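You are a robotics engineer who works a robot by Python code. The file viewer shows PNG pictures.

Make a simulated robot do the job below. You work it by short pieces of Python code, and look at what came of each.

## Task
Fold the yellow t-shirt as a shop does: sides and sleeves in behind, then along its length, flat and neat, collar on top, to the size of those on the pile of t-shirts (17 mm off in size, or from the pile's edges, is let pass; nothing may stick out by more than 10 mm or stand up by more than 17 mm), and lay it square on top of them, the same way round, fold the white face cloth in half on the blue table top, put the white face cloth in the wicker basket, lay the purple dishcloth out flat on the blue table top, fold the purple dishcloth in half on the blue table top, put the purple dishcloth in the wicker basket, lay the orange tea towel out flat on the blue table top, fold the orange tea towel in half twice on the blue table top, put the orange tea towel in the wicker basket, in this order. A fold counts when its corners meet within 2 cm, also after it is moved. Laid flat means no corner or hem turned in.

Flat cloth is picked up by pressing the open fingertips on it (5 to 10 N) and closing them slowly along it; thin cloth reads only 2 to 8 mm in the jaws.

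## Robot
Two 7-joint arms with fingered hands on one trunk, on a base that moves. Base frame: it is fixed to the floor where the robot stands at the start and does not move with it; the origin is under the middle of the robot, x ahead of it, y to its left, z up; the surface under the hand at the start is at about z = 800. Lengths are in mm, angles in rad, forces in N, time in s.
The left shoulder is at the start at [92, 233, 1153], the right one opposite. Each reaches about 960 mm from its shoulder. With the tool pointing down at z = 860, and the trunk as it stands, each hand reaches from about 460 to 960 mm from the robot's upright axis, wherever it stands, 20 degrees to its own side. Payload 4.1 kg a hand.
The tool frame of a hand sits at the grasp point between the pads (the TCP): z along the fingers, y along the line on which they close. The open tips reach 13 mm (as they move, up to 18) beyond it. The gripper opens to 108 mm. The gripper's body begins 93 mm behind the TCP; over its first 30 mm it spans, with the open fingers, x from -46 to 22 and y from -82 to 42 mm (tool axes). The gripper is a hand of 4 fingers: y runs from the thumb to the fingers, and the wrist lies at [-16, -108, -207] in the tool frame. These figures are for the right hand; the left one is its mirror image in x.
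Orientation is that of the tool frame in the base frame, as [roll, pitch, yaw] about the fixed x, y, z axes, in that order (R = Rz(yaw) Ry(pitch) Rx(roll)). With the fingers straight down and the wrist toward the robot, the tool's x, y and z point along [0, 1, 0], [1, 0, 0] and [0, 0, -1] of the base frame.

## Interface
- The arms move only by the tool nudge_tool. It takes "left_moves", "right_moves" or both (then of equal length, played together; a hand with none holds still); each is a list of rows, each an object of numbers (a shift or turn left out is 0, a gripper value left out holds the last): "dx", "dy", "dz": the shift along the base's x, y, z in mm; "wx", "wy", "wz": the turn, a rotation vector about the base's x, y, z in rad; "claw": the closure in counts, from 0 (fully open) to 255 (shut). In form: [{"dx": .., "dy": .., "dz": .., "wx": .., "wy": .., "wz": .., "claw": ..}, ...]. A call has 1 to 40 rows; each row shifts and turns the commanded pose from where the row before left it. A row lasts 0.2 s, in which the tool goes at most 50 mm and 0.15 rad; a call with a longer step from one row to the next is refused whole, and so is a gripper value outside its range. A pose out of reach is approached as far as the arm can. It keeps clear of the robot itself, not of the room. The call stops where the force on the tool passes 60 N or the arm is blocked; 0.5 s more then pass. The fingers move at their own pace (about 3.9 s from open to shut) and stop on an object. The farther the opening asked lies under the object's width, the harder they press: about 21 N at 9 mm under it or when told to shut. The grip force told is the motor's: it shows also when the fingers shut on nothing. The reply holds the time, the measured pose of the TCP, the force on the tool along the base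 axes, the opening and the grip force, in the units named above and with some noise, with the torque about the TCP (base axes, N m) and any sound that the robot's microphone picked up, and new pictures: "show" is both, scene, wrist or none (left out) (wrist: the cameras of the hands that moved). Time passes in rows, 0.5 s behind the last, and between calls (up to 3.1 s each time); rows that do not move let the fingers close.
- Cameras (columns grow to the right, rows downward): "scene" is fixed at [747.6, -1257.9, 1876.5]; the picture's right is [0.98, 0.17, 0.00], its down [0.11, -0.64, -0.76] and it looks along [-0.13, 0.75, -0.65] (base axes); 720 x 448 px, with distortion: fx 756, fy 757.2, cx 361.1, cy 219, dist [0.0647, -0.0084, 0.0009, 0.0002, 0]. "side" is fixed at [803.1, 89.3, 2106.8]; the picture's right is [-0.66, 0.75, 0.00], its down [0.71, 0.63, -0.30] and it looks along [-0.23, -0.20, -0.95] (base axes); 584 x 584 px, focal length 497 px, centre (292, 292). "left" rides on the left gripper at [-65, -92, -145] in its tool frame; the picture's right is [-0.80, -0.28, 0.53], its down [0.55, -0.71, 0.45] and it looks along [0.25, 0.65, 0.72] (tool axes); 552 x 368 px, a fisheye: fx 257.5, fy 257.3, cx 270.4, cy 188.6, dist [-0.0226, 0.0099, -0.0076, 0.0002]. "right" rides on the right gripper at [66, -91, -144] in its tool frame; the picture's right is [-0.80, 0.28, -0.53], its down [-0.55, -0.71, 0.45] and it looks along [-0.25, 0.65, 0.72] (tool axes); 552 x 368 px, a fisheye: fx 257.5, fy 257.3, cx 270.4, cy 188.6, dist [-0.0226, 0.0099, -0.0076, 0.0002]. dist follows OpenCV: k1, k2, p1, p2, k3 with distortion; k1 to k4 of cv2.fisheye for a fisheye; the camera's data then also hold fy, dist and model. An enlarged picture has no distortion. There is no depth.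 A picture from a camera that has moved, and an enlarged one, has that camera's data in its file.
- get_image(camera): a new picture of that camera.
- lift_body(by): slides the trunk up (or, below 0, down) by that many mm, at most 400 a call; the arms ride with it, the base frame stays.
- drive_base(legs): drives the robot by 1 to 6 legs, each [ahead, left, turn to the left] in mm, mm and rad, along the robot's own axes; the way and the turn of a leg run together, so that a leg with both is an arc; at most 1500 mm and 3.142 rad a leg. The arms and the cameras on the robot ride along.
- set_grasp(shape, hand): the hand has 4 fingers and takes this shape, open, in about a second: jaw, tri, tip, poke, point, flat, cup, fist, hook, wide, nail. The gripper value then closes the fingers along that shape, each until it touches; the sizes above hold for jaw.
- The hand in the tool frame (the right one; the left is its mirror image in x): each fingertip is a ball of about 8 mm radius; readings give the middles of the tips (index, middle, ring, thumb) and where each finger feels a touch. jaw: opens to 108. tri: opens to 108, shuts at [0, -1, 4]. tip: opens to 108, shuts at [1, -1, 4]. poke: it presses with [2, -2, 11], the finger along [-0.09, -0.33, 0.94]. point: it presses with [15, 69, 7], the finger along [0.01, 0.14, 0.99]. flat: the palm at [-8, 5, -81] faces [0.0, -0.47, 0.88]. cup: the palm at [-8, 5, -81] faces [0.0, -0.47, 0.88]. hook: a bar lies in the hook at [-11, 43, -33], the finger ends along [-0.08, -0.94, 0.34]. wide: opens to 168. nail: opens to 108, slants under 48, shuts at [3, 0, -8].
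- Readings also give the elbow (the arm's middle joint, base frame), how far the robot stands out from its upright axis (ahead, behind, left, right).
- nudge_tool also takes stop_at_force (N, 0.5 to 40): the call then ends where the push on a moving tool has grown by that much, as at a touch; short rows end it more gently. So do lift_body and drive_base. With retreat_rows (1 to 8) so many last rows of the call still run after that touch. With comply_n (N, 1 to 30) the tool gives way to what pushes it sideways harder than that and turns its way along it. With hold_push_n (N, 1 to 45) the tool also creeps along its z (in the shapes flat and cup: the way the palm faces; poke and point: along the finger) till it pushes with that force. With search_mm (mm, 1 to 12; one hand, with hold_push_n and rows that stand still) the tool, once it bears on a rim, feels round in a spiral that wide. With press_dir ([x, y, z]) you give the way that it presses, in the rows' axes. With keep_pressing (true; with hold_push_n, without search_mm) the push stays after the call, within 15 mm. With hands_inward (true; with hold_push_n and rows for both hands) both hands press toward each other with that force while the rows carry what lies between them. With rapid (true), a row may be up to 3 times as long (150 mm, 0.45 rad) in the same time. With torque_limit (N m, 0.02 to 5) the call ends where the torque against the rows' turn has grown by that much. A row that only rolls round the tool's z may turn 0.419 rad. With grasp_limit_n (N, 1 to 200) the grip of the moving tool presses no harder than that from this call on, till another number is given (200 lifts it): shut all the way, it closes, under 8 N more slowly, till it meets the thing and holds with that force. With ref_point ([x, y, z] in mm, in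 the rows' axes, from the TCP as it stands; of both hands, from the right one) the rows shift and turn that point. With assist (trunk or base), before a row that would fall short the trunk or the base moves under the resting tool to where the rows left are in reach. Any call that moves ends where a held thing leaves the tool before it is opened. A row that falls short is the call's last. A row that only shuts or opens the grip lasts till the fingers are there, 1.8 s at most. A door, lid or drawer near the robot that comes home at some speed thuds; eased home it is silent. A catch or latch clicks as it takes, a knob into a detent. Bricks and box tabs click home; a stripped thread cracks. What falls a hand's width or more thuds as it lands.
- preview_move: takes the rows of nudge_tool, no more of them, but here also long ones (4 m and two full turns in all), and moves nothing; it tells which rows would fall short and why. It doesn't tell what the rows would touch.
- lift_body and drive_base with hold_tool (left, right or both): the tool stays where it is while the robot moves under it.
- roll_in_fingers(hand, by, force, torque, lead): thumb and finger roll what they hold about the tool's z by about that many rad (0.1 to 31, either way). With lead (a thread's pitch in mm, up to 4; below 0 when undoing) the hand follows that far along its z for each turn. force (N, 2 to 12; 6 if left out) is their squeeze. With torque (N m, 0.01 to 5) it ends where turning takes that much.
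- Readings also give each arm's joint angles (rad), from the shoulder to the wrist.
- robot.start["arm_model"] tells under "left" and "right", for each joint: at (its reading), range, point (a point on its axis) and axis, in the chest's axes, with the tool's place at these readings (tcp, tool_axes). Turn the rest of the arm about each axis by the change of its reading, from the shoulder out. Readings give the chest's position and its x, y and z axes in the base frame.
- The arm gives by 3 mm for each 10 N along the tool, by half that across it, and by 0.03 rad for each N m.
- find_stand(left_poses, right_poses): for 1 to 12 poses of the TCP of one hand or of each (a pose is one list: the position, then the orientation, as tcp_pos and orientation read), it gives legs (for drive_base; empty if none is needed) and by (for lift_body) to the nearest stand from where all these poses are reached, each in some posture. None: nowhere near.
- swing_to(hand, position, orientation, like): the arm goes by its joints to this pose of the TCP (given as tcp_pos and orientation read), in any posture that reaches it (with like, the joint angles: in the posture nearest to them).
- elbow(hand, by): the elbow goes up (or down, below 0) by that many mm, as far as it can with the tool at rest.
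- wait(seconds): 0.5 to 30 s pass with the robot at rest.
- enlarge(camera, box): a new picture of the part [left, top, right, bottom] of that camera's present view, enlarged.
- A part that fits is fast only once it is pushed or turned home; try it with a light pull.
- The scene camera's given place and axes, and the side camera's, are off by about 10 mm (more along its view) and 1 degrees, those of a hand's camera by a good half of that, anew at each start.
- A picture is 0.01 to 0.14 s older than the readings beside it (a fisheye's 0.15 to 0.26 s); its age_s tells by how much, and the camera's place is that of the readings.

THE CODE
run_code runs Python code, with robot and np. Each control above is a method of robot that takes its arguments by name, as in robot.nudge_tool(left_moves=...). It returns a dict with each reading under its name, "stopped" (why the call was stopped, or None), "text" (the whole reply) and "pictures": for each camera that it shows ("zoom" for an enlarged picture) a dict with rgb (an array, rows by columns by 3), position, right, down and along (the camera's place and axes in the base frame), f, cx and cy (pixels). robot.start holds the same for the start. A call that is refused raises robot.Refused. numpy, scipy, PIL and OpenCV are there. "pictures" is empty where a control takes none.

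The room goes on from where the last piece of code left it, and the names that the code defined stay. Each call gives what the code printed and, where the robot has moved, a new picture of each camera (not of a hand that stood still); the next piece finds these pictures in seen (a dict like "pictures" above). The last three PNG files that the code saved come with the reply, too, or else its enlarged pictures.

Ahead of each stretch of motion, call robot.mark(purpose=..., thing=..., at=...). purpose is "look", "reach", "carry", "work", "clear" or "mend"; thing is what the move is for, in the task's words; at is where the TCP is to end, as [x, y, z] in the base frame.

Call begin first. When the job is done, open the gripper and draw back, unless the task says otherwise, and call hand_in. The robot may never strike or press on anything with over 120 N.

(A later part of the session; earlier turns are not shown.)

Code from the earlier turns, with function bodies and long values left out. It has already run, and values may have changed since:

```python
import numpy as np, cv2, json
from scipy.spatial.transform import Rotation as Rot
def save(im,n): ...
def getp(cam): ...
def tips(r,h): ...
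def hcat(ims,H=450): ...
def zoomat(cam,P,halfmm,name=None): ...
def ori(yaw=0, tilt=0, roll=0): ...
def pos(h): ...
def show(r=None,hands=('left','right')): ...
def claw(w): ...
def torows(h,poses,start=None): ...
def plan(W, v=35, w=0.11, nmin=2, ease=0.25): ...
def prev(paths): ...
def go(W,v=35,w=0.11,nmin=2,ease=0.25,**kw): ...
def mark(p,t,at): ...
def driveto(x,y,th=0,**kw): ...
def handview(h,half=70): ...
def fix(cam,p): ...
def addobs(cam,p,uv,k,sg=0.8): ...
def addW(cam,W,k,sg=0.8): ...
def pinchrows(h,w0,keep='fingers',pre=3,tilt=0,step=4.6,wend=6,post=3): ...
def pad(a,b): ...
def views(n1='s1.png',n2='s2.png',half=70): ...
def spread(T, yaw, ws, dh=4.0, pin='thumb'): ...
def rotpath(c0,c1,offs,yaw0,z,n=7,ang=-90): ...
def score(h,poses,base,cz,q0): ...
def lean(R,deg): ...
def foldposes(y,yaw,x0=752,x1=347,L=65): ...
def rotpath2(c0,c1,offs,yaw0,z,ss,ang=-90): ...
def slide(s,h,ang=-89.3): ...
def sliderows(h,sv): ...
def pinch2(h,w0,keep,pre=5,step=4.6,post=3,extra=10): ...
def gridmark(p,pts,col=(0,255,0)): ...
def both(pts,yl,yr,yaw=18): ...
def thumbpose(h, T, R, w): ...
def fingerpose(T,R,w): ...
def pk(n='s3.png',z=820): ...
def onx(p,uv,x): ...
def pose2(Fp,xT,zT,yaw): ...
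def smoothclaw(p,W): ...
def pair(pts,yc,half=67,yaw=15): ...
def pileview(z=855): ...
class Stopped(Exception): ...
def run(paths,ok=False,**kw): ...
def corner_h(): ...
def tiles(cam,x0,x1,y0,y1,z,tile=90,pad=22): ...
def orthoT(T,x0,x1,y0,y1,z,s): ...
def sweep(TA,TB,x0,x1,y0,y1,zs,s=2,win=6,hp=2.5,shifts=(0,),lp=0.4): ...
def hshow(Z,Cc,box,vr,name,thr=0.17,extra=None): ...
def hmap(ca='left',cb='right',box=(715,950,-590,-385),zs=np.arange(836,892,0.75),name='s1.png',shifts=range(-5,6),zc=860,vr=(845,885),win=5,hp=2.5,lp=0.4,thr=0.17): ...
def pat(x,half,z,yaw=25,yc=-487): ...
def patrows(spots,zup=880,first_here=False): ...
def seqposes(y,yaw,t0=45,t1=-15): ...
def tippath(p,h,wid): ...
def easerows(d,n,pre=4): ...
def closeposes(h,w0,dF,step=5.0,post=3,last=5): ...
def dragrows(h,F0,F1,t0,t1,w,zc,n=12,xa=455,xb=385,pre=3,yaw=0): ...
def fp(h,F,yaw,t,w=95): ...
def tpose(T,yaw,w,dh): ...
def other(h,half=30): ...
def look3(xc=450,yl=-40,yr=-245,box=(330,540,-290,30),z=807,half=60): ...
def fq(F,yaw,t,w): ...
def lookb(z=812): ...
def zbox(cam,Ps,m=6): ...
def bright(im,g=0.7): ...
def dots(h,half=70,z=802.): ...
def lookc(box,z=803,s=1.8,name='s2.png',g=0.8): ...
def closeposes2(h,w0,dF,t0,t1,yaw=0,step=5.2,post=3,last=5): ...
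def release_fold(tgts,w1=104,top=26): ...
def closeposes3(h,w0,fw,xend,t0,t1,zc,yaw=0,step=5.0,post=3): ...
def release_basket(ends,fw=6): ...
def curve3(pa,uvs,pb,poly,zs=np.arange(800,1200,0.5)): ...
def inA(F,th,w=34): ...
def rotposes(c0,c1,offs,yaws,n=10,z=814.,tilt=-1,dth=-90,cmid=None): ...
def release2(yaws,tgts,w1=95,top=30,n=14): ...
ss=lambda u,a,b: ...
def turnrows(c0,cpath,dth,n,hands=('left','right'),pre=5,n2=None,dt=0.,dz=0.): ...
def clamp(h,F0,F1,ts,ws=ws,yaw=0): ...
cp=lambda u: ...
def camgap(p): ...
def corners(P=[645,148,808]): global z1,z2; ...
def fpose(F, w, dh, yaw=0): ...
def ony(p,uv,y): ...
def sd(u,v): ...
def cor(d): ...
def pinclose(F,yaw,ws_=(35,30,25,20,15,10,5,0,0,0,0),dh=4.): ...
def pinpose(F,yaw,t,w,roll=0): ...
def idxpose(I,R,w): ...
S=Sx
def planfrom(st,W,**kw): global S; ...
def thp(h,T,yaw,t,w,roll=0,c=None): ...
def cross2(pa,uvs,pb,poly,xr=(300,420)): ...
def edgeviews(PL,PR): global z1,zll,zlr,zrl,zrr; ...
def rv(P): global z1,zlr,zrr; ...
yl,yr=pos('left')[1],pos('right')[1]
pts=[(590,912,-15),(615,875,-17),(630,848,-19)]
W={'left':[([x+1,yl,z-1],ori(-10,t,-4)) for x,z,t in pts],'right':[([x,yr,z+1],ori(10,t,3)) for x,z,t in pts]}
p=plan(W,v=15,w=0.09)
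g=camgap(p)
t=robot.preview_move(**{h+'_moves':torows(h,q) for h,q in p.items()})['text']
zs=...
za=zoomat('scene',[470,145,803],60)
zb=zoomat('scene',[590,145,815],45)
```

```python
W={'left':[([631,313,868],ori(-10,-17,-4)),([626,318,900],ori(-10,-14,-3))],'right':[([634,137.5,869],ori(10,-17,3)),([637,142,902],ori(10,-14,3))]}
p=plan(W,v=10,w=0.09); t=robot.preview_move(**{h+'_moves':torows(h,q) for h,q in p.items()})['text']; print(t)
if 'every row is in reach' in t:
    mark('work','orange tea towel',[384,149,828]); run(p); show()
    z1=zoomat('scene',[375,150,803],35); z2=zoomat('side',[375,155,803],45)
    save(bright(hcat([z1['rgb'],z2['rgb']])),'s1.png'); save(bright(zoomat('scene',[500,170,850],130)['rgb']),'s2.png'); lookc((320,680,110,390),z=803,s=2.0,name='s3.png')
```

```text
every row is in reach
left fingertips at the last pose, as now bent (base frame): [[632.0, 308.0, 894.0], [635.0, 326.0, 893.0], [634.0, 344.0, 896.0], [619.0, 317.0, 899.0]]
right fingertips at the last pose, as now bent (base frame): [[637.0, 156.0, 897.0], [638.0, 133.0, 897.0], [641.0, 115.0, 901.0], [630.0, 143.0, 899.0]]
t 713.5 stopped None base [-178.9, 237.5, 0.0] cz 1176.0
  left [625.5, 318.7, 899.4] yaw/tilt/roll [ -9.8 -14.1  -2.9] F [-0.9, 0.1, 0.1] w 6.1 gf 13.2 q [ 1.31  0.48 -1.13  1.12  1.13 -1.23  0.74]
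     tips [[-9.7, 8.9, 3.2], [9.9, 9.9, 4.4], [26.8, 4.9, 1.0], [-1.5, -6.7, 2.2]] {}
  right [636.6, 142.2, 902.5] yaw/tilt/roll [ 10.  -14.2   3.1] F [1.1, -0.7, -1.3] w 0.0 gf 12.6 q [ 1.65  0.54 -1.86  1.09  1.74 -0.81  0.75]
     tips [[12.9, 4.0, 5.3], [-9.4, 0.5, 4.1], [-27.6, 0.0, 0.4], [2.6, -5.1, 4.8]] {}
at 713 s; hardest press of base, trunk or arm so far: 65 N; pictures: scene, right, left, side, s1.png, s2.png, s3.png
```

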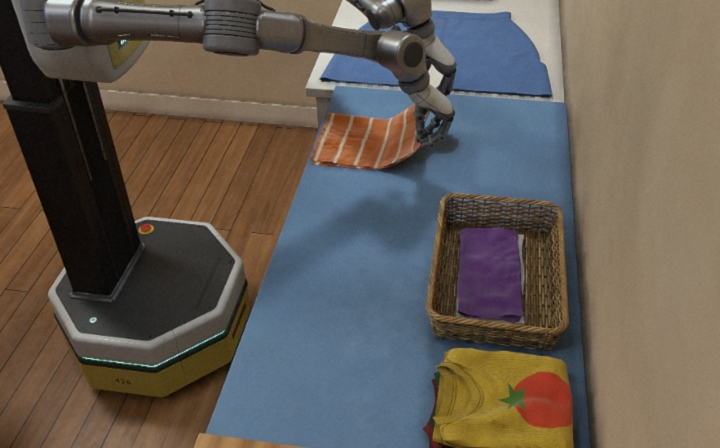

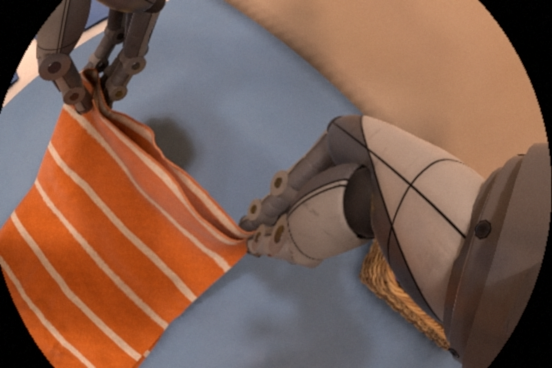

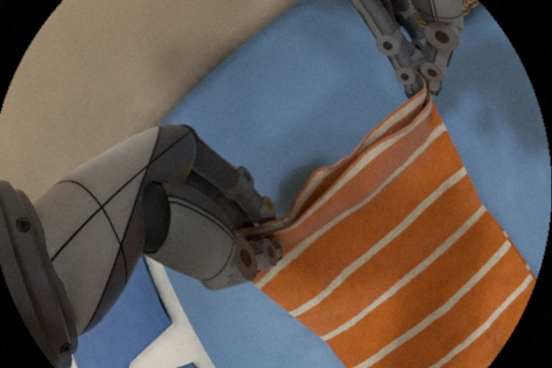

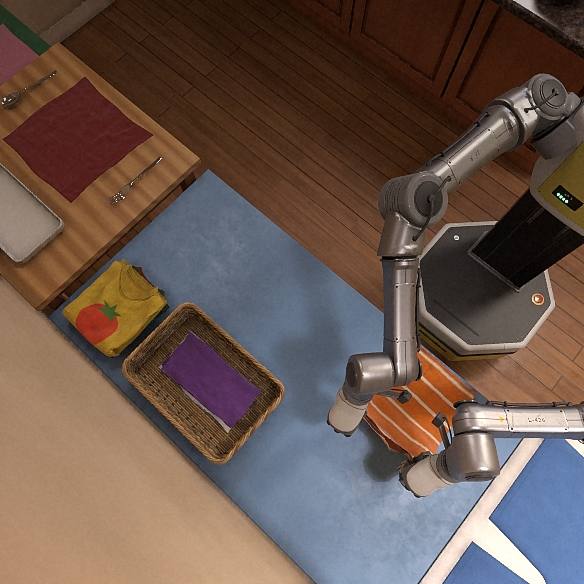

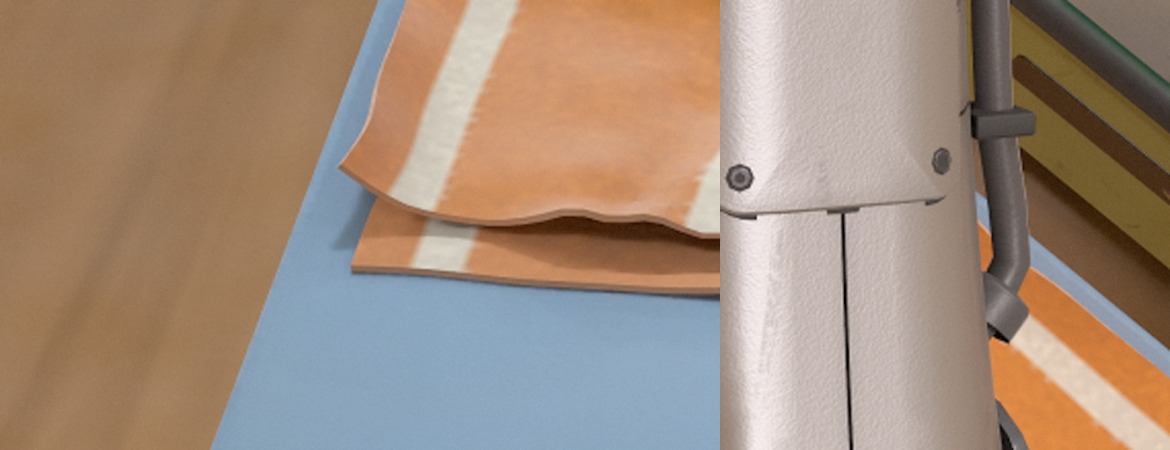

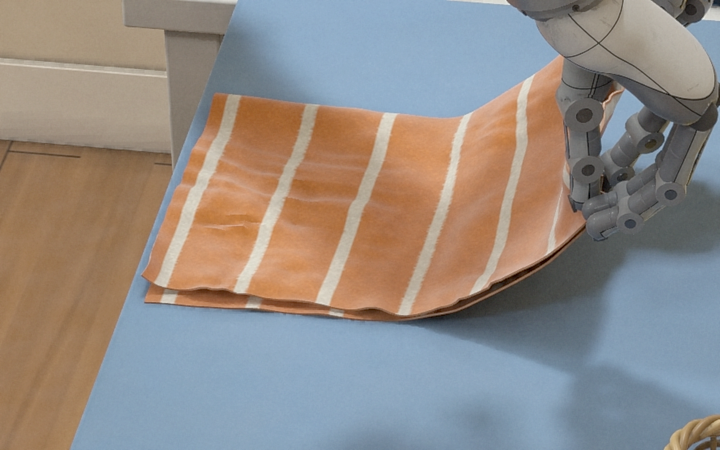

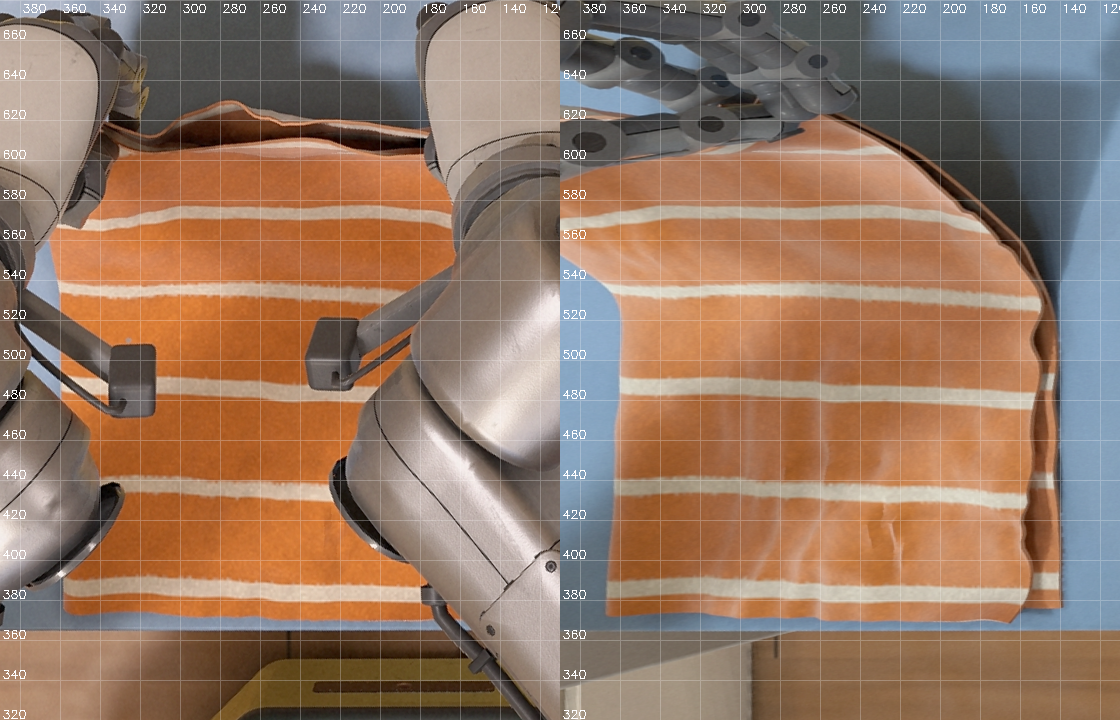

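```python
pts=[(585,940,-8,0.2),(520,955,2,0.5),(462,937,18,0.8),(418,900,34,1),(396,862,46,1)]
def inward(x,z,d): v=np.array([x-515,z-808.]); v/=np.linalg.norm(v); return x-d*v[0],z-d*v[1]
W={'left':[([inward(x,z,9)[0],318.7+5*f,inward(x,z,9)[1]],ori(-10-2*f,t,-3+3*f)) for x,z,t,f in pts],'right':[([x,142.2+5*f,z],ori(10+2*f,t,3)) for x,z,t,f in pts]}
p=plan(W,v=17,w=0.09); g=camgap(p); print(g); t=robot.preview_move(**{h+'_moves':torows(h,q) for h,q in p.items()})['text']; print(t)
if g.min()>60 and 'every row is in reach' in t:
    mark('work','orange tea towel',[384,149,828]); run(p); show()
    za=zoomat('scene',[450,150,825],62); save(bright(za['rgb']),'s1.png')
    zlr=zoomat('left',[385,165,830],50); zrr=zoomat('right',[385,165,830],45); save(bright(np.hstack([zlr['rgb'],zrr['rgb']])),'s2.png'); lookc((320,580,110,390),z=808,s=2.0,name='s3.png')
```

```text
[ 82.  82.  82.  83.  85.  86.  88.  90.  92.  95.  98. 102. 106. 110.
 113. 117. 120. 122. 124. 125. 126. 126. 126.]
every row is in reach
left fingertips at the last pose, as now bent (base frame): [[411.0, 313.0, 862.0], [416.0, 330.0, 863.0], [414.0, 349.0, 861.0], [401.0, 322.0, 853.0]]
right fingertips at the last pose, as now bent (base frame): [[399.0, 161.0, 861.0], [402.0, 139.0, 859.0], [403.0, 120.0, 861.0], [395.0, 149.0, 855.0]]
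t 719.3 stopped None base [-178.9, 237.5, 0.0] cz 1177.1
  left [403.4, 323.4, 858.5] yaw/tilt/roll [-12.1  45.9  -0. ] F [0.4, 1.5, 0.5] w 6.1 gf 13.1 q [ 0.55  0.76 -1.3   2.03 -0.79 -1.14  1.69]
     tips [[-9.7, 8.9, 3.2], [9.9, 9.9, 4.4], [26.8, 4.9, 1.0], [-1.4, -5.3, 0.6]] {}
  right [396.6, 147.2, 862.3] yaw/tilt/roll [11.9 45.9  2.9] F [-0.8, 0.2, -1.1] w 0.0 gf 13.0 q [ 1.13  0.87 -2.01  2.08 -0.7  -1.45  2.24]
     tips [[12.9, 4.0, 5.3], [-9.7, 0.1, 4.1], [-27.6, 0.0, 0.4], [1.0, -5.1, 3.6]] {}
at 719 s; hardest press of base, trunk or arm so far: 65 N; pictures: scene, right, left, side, s1.png, s2.png, s3.png
```

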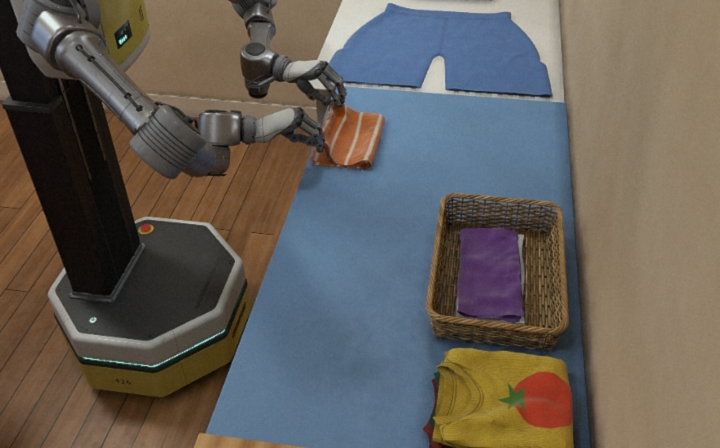

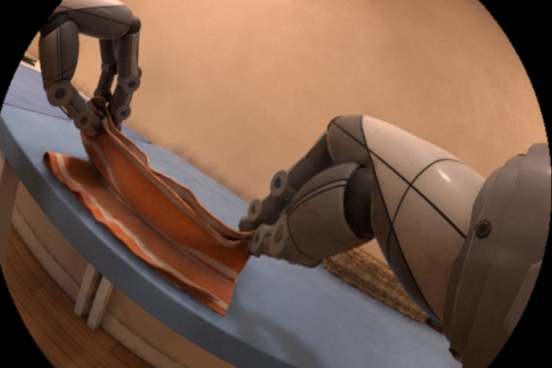

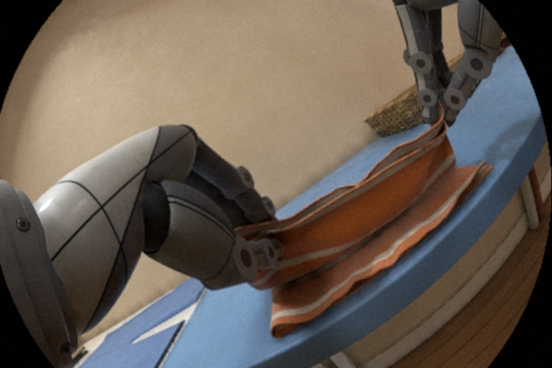

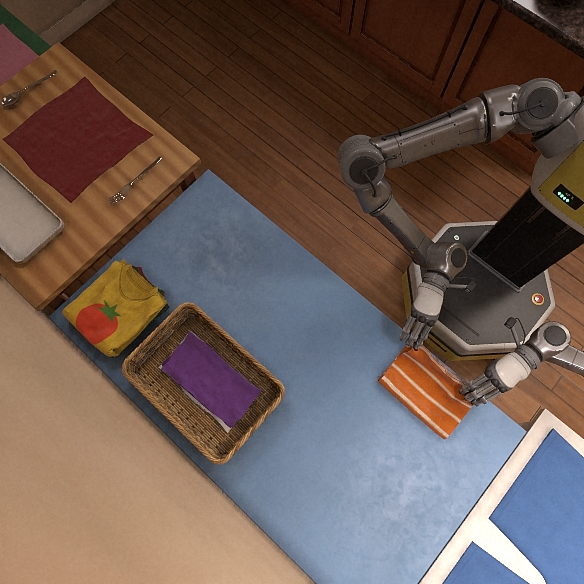

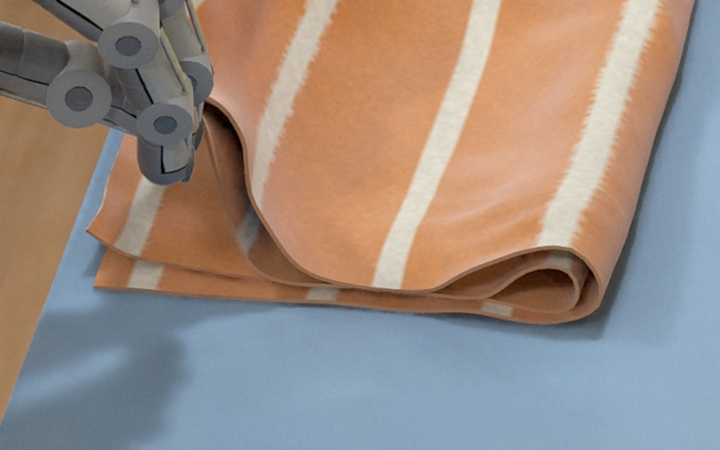

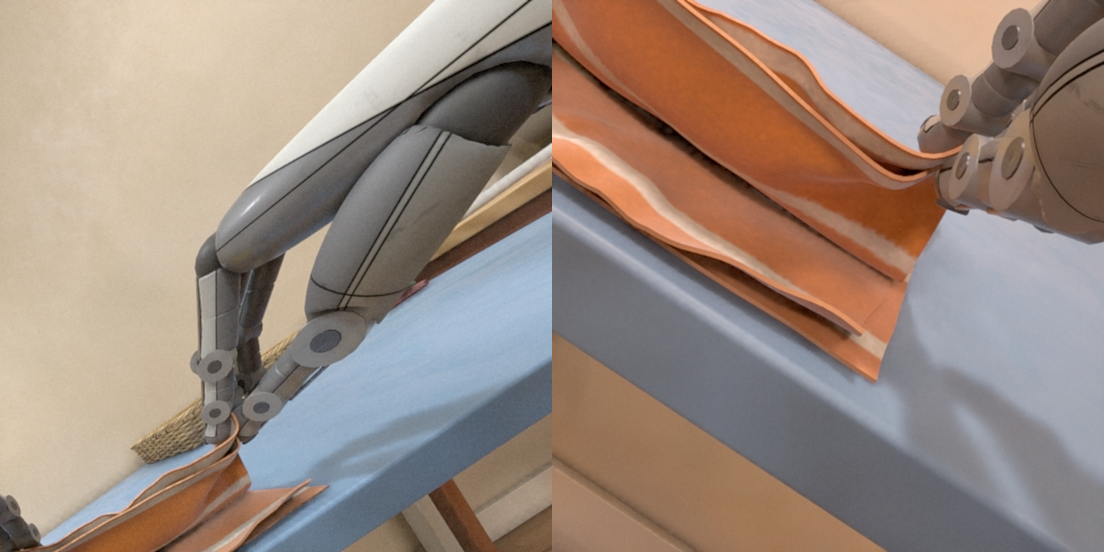

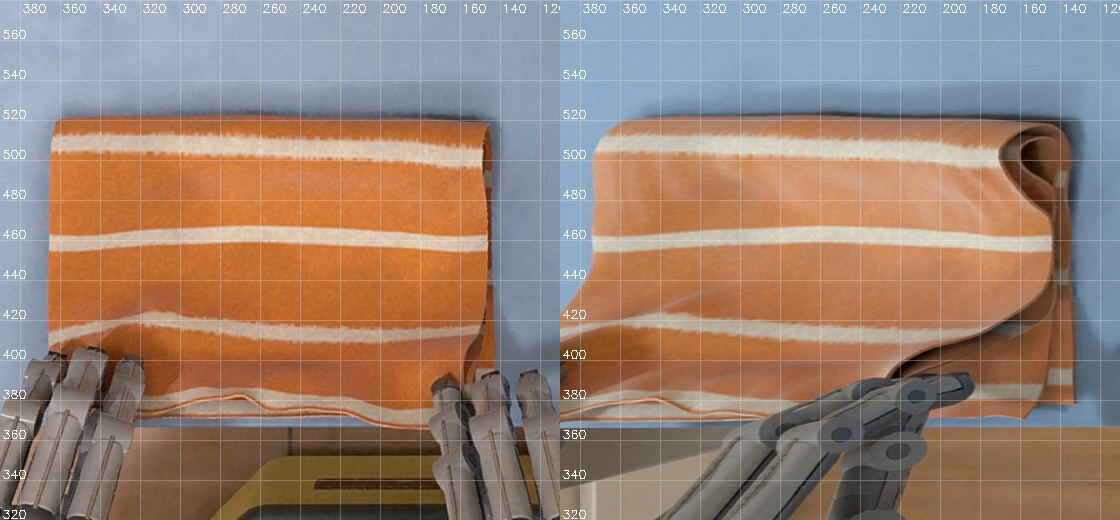

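```python
yl,yr=323.4,147.2
def arc(pts,dl=9):
    return {'left':[([inward(x,z,dl)[0],yl,inward(x,z,dl)[1]],ori(-12,t,0)) for x,z,t in pts],'right':[([x,yr,z],ori(12,t,3)) for x,z,t in pts]}
p=plan(arc([(425,900,36),(475,934,20),(522,942,8),(552,935,2)]),v=20,w=0.1)
st={h:p[h][-1] for h in p}
q=planfrom(st,arc([(520,938,7),(480,927,19),(441,895,34),(418,862,46)]),v=17,w=0.09)
p={h:p[h]+q[h] for h in p}; g=camgap(p); print(len(p['left']),g.min()); t=robot.preview_move(**{h+'_moves':torows(h,q) for h,q in p.items()})['text']; print(t)
if g.min()>60 and 'every row is in reach' in t:
    mark('mend','orange tea towel',[386,149,828]); run(p); show()
    za=zoomat('scene',[450,150,825],62); save(bright(za['rgb']),'s1.png'); lookc((320,580,110,390),z=808,s=2.0,name='s3.png')
```

```text
26 96.0
every row is in reach
left fingertips at the last pose, as now bent (base frame): [[434.0, 313.0, 861.0], [438.0, 330.0, 862.0], [436.0, 349.0, 861.0], [423.0, 322.0, 853.0]]
right fingertips at the last pose, as now bent (base frame): [[421.0, 161.0, 861.0], [423.0, 138.0, 858.0], [425.0, 120.0, 860.0], [417.0, 148.0, 855.0]]
t 725.8 stopped None base [-179.0, 237.5, 0.0] cz 1176.3
  left [427.2, 323.6, 857.8] yaw/tilt/roll [-12.3  46.    0. ] F [0.3, 2.1, 0.1] w 5.4 gf 13.3 q [ 0.56  0.75 -1.26  1.98 -0.77 -1.08  1.69]
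     tips [[-9.6, 8.6, 4.2], [9.5, 10.0, 3.8], [26.8, 4.9, 1.0], [-2.3, -5.7, 2.0]] {}
  right [417.8, 147.2, 861.5] yaw/tilt/roll [11.9 46.2  3.3] F [0.6, -0.1, -0.3] w 0.0 gf 13.1 q [ 1.13  0.87 -1.98  2.03 -0.69 -1.39  2.26]
     tips [[12.9, 4.0, 5.3], [-9.7, 0.1, 4.1], [-27.6, 0.0, 0.4], [2.0, -5.4, 4.1]] {}
at 726 s; hardest press of base, trunk or arm so far: 65 N; pictures: scene, right, left, side, s1.png, s3.png
```

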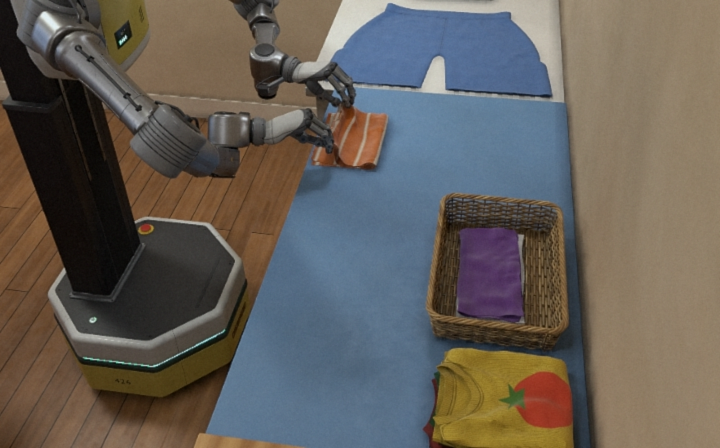

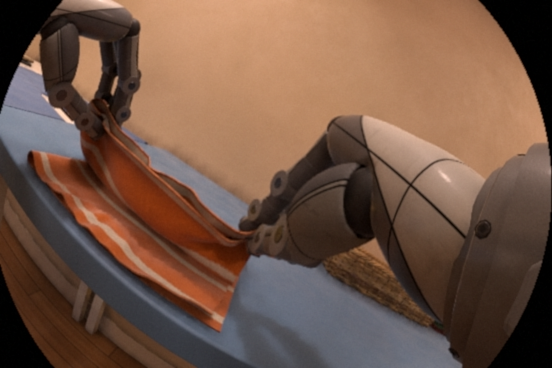

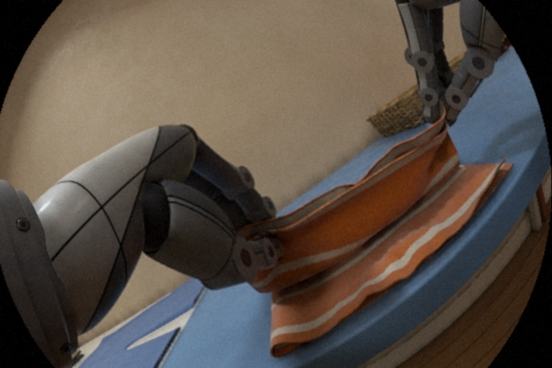

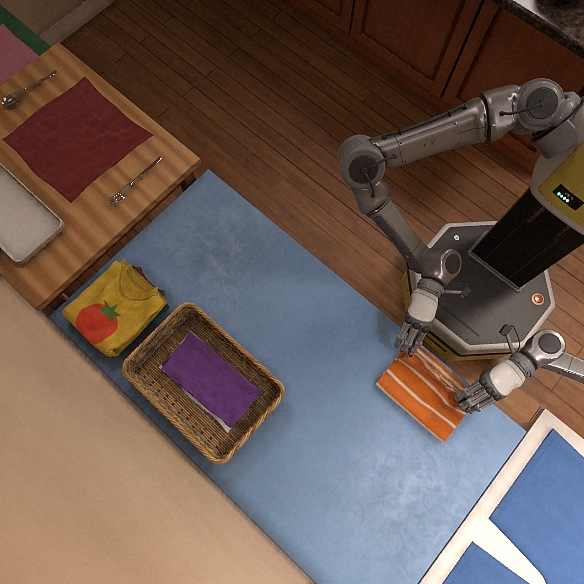

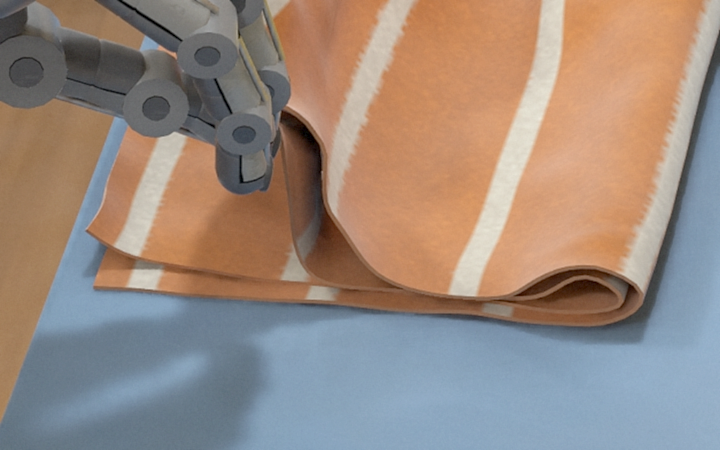

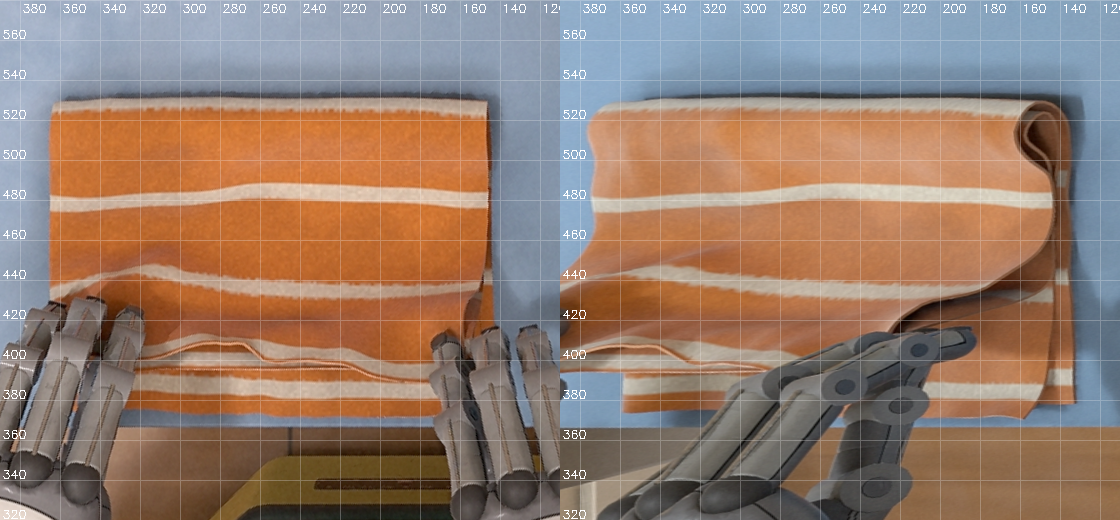

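```python
show()
lookc((320,580,110,390),z=808,s=2,name='s3.png')
a=getp('scene'); 
z=zoomat('scene',[440,240,820],130); save(bright(z['rgb'],0.8),'s1.png')
l=getp('left'); r_=getp('right'); save(bright(np.hstack([l['rgb'],r_['rgb']]),0.6),'s2.png')
print(tips(S,'left').round(),tips(S,'right').round())
```

```text
t 725.8 stopped None base [-179.0, 237.5, 0.0] cz 1176.3
  left [427.2, 323.6, 857.8] yaw/tilt/roll [-12.3  46.    0. ] F [0.3, 2.1, 0.1] w 5.4 gf 13.3 q [ 0.56  0.75 -1.26  1.98 -0.77 -1.08  1.69]
     tips [[-9.6, 8.6, 4.2], [9.5, 10.0, 3.8], [26.8, 4.9, 1.0], [-2.3, -5.7, 2.0]] {}
  right [417.8, 147.2, 861.5] yaw/tilt/roll [11.9 46.2  3.3] F [0.6, -0.1, -0.3] w 0.0 gf 13.1 q [ 1.13  0.87 -1.98  2.03 -0.69 -1.39  2.26]
     tips [[12.9, 4.0, 5.3], [-9.7, 0.1, 4.1], [-27.6, 0.0, 0.4], [2.0, -5.4, 4.1]] {}
[[434. 312. 861.]
 [439. 331. 862.]
 [437. 349. 861.]
 [424. 322. 852.]] [[421. 161. 861.]
 [423. 139. 858.]
 [425. 121. 860.]
 [416. 149. 855.]]
at 726 s; hardest press of base, trunk or arm so far: 65 N; pictures: s3.png, s1.png, s2.png
```

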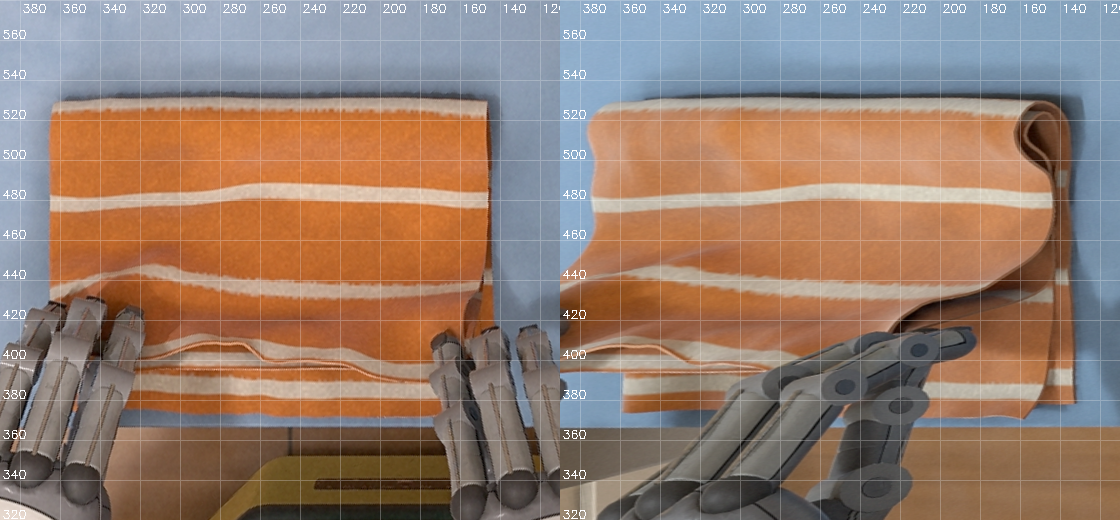

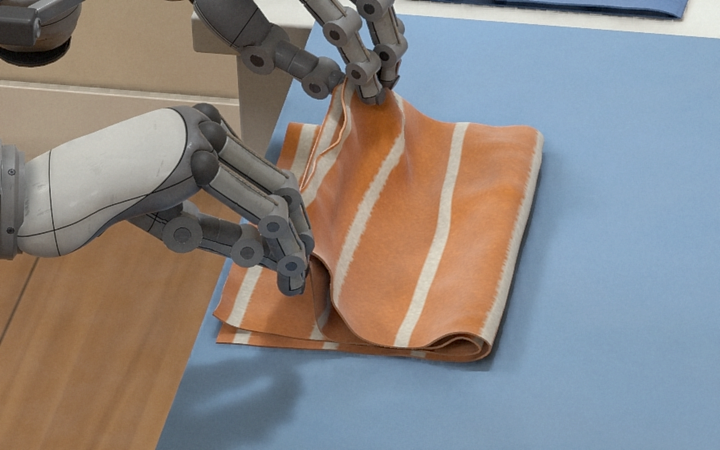

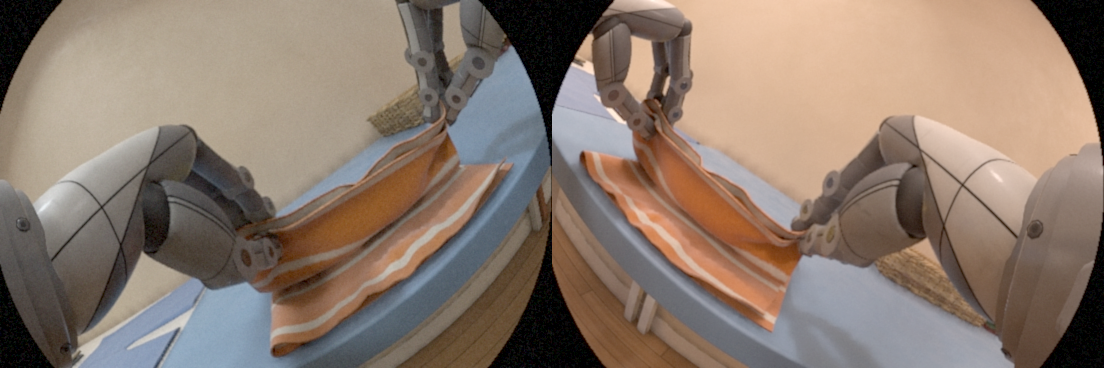

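```python
W={'left':[([411,324,843],ori(-12.3,49)),([397,324.5,827],ori(-12.3,52))],
   'right':[([402,147,845],ori(12,49,3)),([388,146.5,828],ori(12,52,3))]}
p=plan(W,v=9,w=0.05); prev(p); print(camgap(p))
mark('work','orange tea towel',[388,146.5,828])
run(p); show()
lookc((320,580,110,390),z=808,s=2,name='s3.png')
z=zoomat('scene',[420,200,815],90); save(bright(z['rgb'],0.8),'s1.png')
l=getp('left'); r_=getp('right'); save(bright(np.hstack([l['rgb'],r_['rgb']]),0.6),'s2.png')
print(tips(S,'left').round(),tips(S,'right').round())
```

```text
rows 7 every row is in reach
left fingertips at the last pose, as now bent (base frame): [[402.0, 314.0, 830.0], [408.0, 332.0, 832.0], [406.0, 350.0, 830.0], [394.0, 323.0, 821.0]]
right fingertips at the last pose, as now bent (base frame): [[391.0, 161.0, 828.0], [393.0, 138.0, 825.0], [395.0, 119.0, 827.0], [387.0, 149.0, 821.0]]
[128. 128. 128. 129. 129. 130. 130.]
t 727.7 stopped None base [-178.9, 237.5, 0.0] cz 1177.3
  left [396.8, 324.9, 826.3] yaw/tilt/roll [-12.4  51.8   0.3] F [0.8, 1.7, 1.0] w 5.4 gf 13.0 q [ 0.46  0.73 -1.29  1.89 -1.04 -1.08  1.84]
     tips [[-9.6, 8.6, 4.2], [9.5, 10.0, 3.8], [26.8, 4.9, 1.0], [-2.3, -5.7, 2.0]] {}
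  right [388.2, 146.6, 827.5] yaw/tilt/roll [12.6 51.8  2.3] F [0.5, 1.7, -0.9] w 0.0 gf 13.4 q [ 1.03  0.81 -2.02  1.95 -0.86 -1.51  2.29]
     tips [[12.9, 4.0, 5.3], [-9.7, 0.1, 4.1], [-27.6, 0.0, 0.4], [2.0, -5.4, 4.1]] {}
[[403. 314. 830.]
 [408. 332. 832.]
 [406. 350. 830.]
 [394. 323. 821.]] [[391. 161. 828.]
 [394. 138. 825.]
 [395. 120. 827.]
 [388. 149. 821.]]
at 728 s; hardest press of base, trunk or arm so far: 65 N; pictures: scene, right, left, side, s3.png, s1.png, s2.png
```

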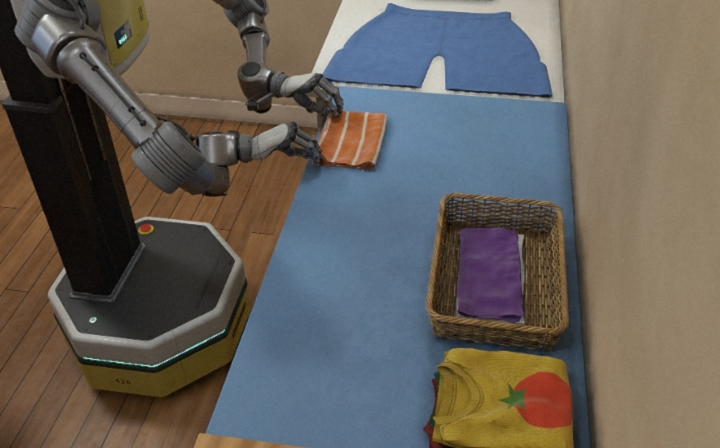

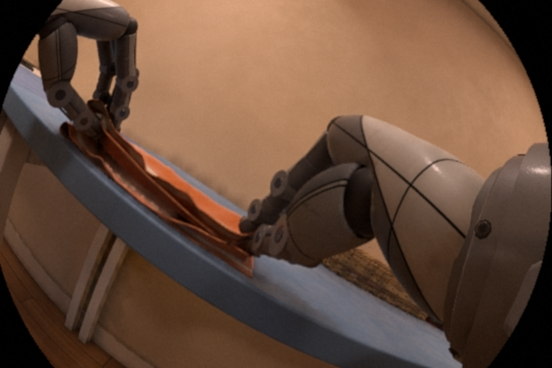

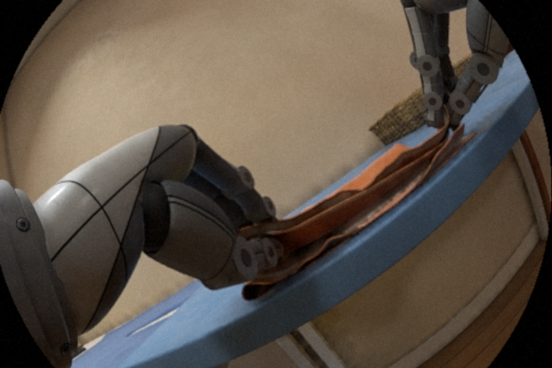

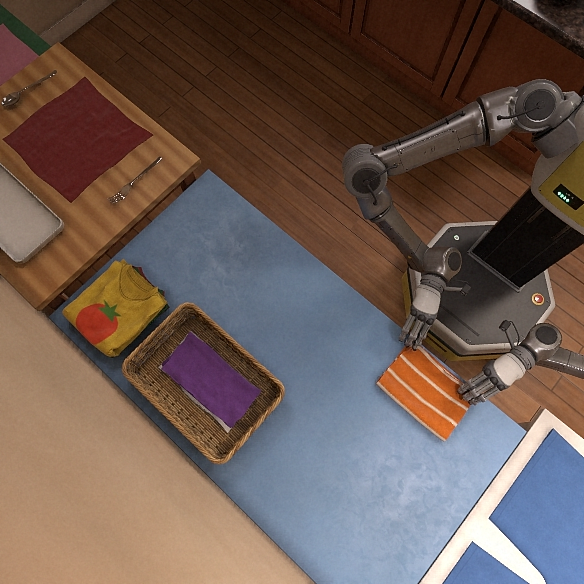

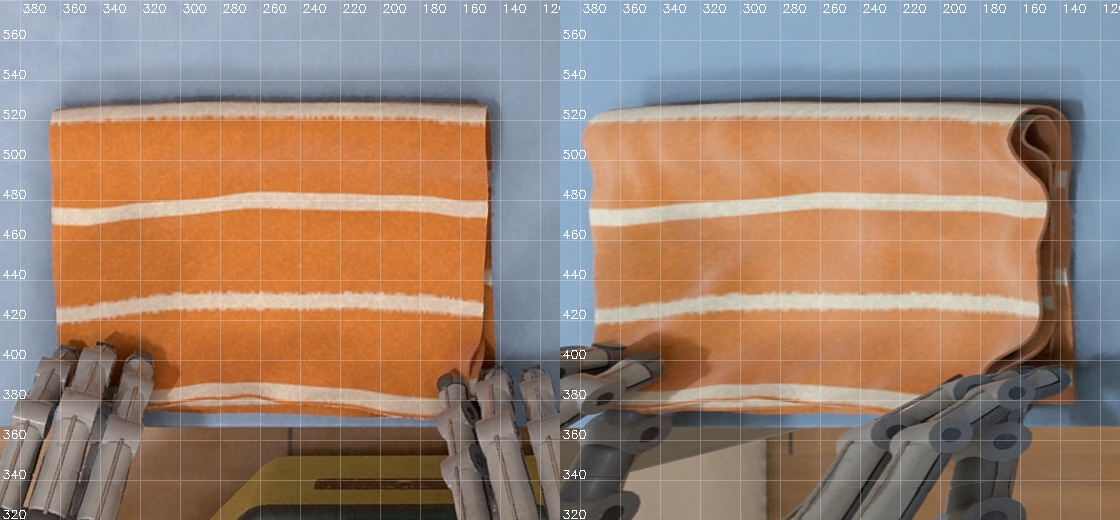

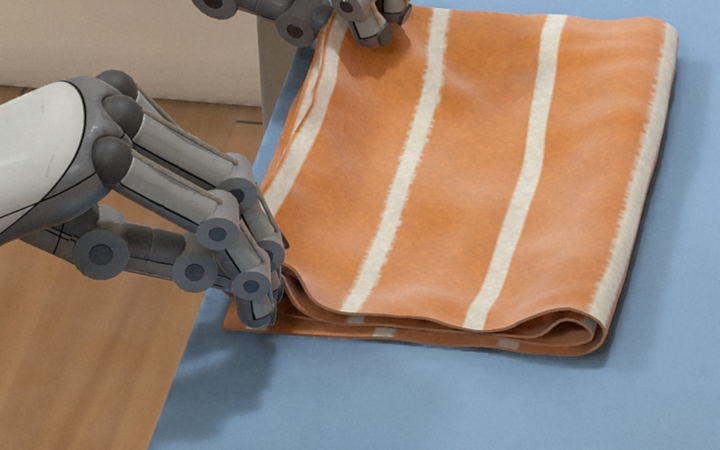

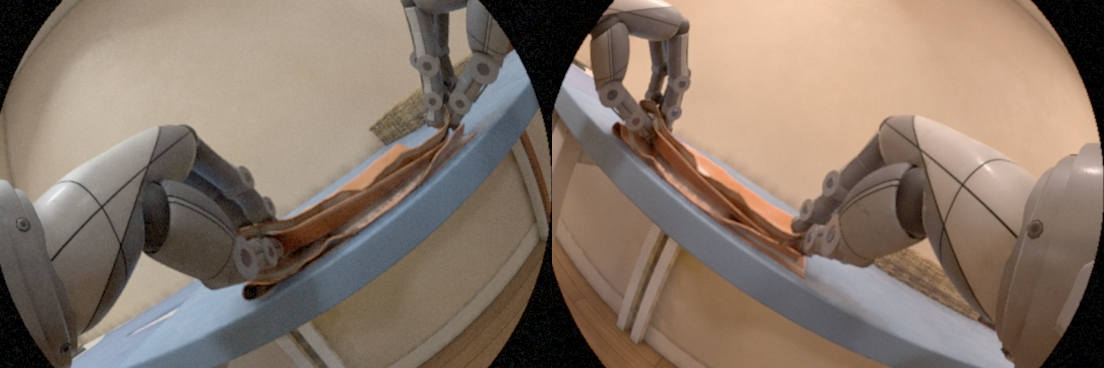

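```python
edgeviews([394,335,822],[384,152,820])
z=zoomat('side',[385,150,815],35); save(bright(hcat([z1['rgb'],z['rgb']])),'s1.png')
```

```text
at 728 s; hardest press of base, trunk or arm so far: 65 N; pictures: s2.png, s3.png, s1.png
```

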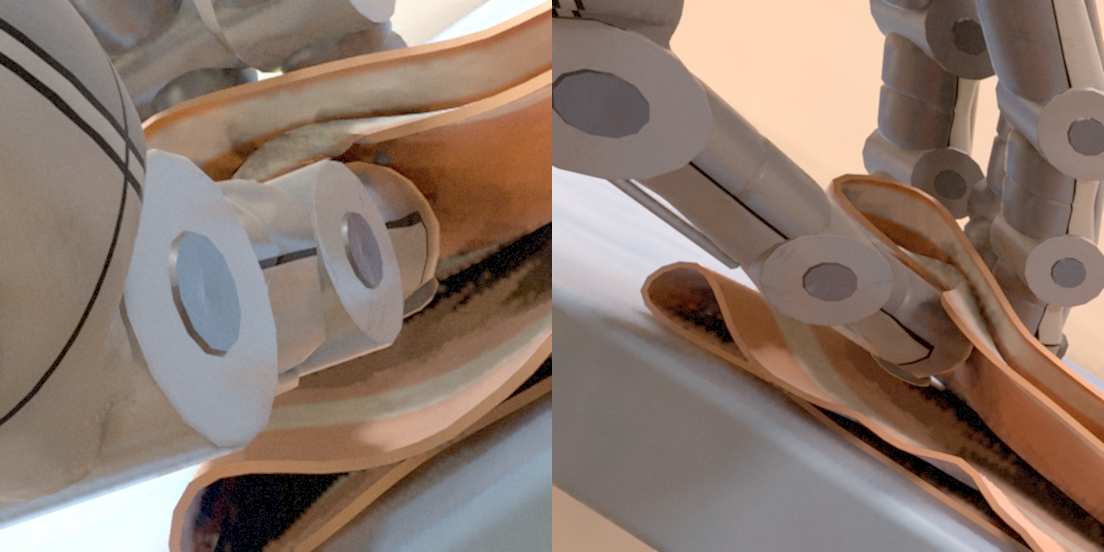

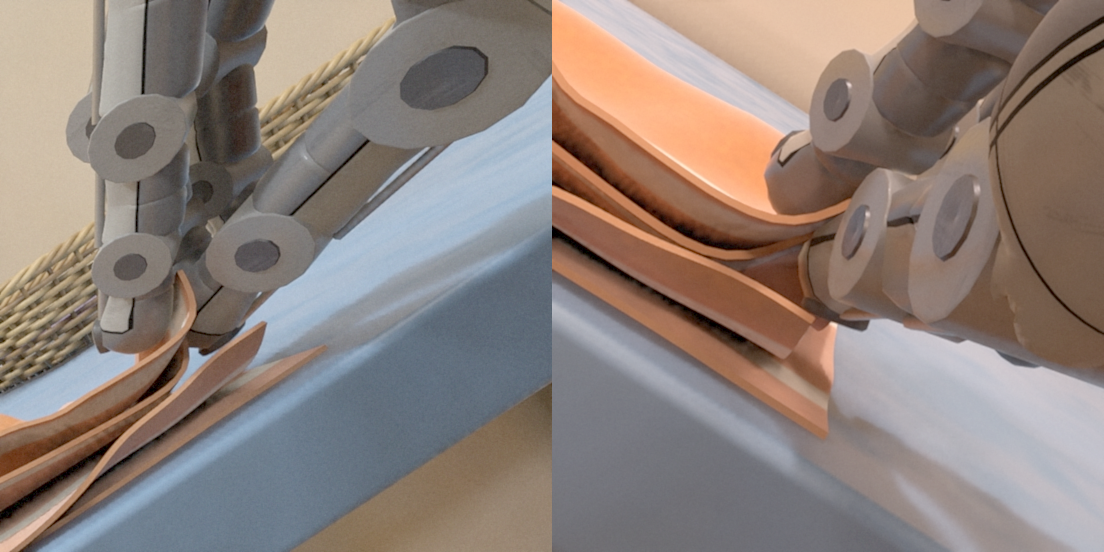

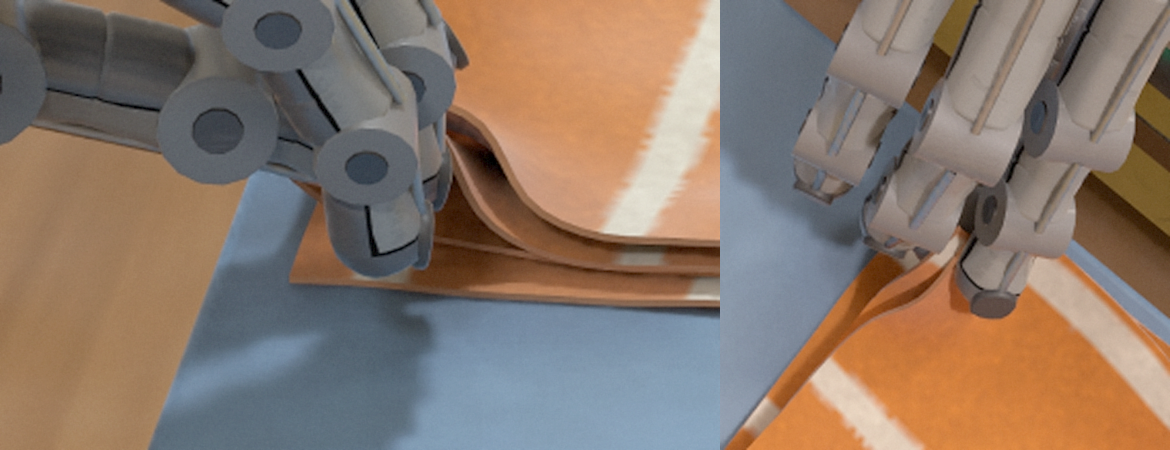

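```python
Rx=lambda a: Rot.from_euler('x',a,degrees=True).as_matrix()
def thR(h,T,R,w,c=None):
    tx=np.interp(w,[0,24,58],[2,-1.3,-4.0])*(1 if h=='right' else -1)
    ty=-(np.interp(w,[0,5,12,24,108],[5.4,5.7,14,20,62]))
    return (np.array(T,float)-R@[tx,ty,3.0],R,claw(w) if c is None else c)
TL=tips(S,'left')[3]; TR=tips(S,'right')[3]; print(TL,TR)
p={'left':[],'right':[]}
# (w, dx, dz, tilt, twist)
seq=[(None,0,-0.3,52,4),(None,-0.5,-0.8,52,11),(None,-1,-1.3,52,18),(None,-1.5,-1.5,52,22),
     (14,-2,-1.5,52,22),(14,-3,-1,52,22),(19,-5,-0.5,51,22),(25,-10,0,50,21),(30,-18,0,48,19),(35,-29,0.5,46,15),(40,-41,2,43,10),(44,-52,5,40,5),(44,-60,9,37,2),(44,-63,12,36,0)]
for w,dx,dz,t,tw in seq:
    R=Rx(tw)@ori(12.3,t,2.3)
    if w is None: a=(TR+[dx,dx*0.5,dz]-R@np.array(S['right_fingertips'][3]),R,None)
    else: a=thR('right',TR+[dx,-1+dx*0.05,dz],R,w)
    p['right'].append(a)
    R=ori(-12.4,t,0)
    if w is None: a=(TL+[dx*0.3,0,dz*0.5]-R@np.array(S['left_fingertips'][3]),R,None)
    else: a=thR('left',TL+[dx,-dx*0.1,dz],R,w)
    p['left'].append(a)
prev(p); print(camgap(p))
for h in p: print(np.round([a[0] for a in p[h]]))
print([round(np.linalg.norm([r['wx'],r['wy'],r['wz']]),3) for r in torows('right',p['right'])])
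```

```text
[394.40599362 323.08174351 820.5778783 ] [387.55054731 148.67244793 820.7729523 ]
rows 14 every row is in reach
left fingertips at the last pose, as now bent (base frame): [[359.0, 310.0, 855.0], [365.0, 329.0, 856.0], [363.0, 347.0, 855.0], [349.0, 320.0, 848.0]]
right fingertips at the last pose, as now bent (base frame): [[348.0, 166.0, 852.0], [350.0, 143.0, 850.0], [352.0, 125.0, 852.0], [343.0, 154.0, 847.0]]
[131. 135. 139. 141. 138. 138. 138. 138. 137. 135. 130. 123. 119. 116.]
[[397. 325. 826.]
 [397. 325. 826.]
 [396. 325. 826.]
 [396. 325. 826.]
 [399. 322. 833.]
 [398. 322. 833.]
 [398. 321. 836.]
 [395. 320. 838.]
 [389. 320. 840.]
 [380. 321. 842.]
 [371. 321. 844.]
 [362. 321. 847.]
 [355. 322. 850.]
 [353. 322. 853.]]
[[388. 146. 827.]
 [388. 145. 826.]
 [387. 144. 825.]
 [387. 143. 825.]
 [392. 144. 832.]
 [391. 144. 833.]
 [391. 144. 836.]
 [388. 144. 839.]
 [382. 145. 840.]
 [373. 146. 842.]
 [364. 148. 845.]
 [355. 150. 848.]
 [349. 151. 851.]
 [346. 152. 853.]]
[np.float64(0.071), np.float64(0.122), np.float64(0.122), np.float64(0.07), np.float64(0.0), np.float64(0.0), np.float64(0.017), np.float64(0.027), np.float64(0.054), np.float64(0.084), np.float64(0.111), np.float64(0.111), np.float64(0.082), np.float64(0.042)]
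at 728 s; hardest press of base, trunk or arm so far: 65 N; pictures: scene, side
```

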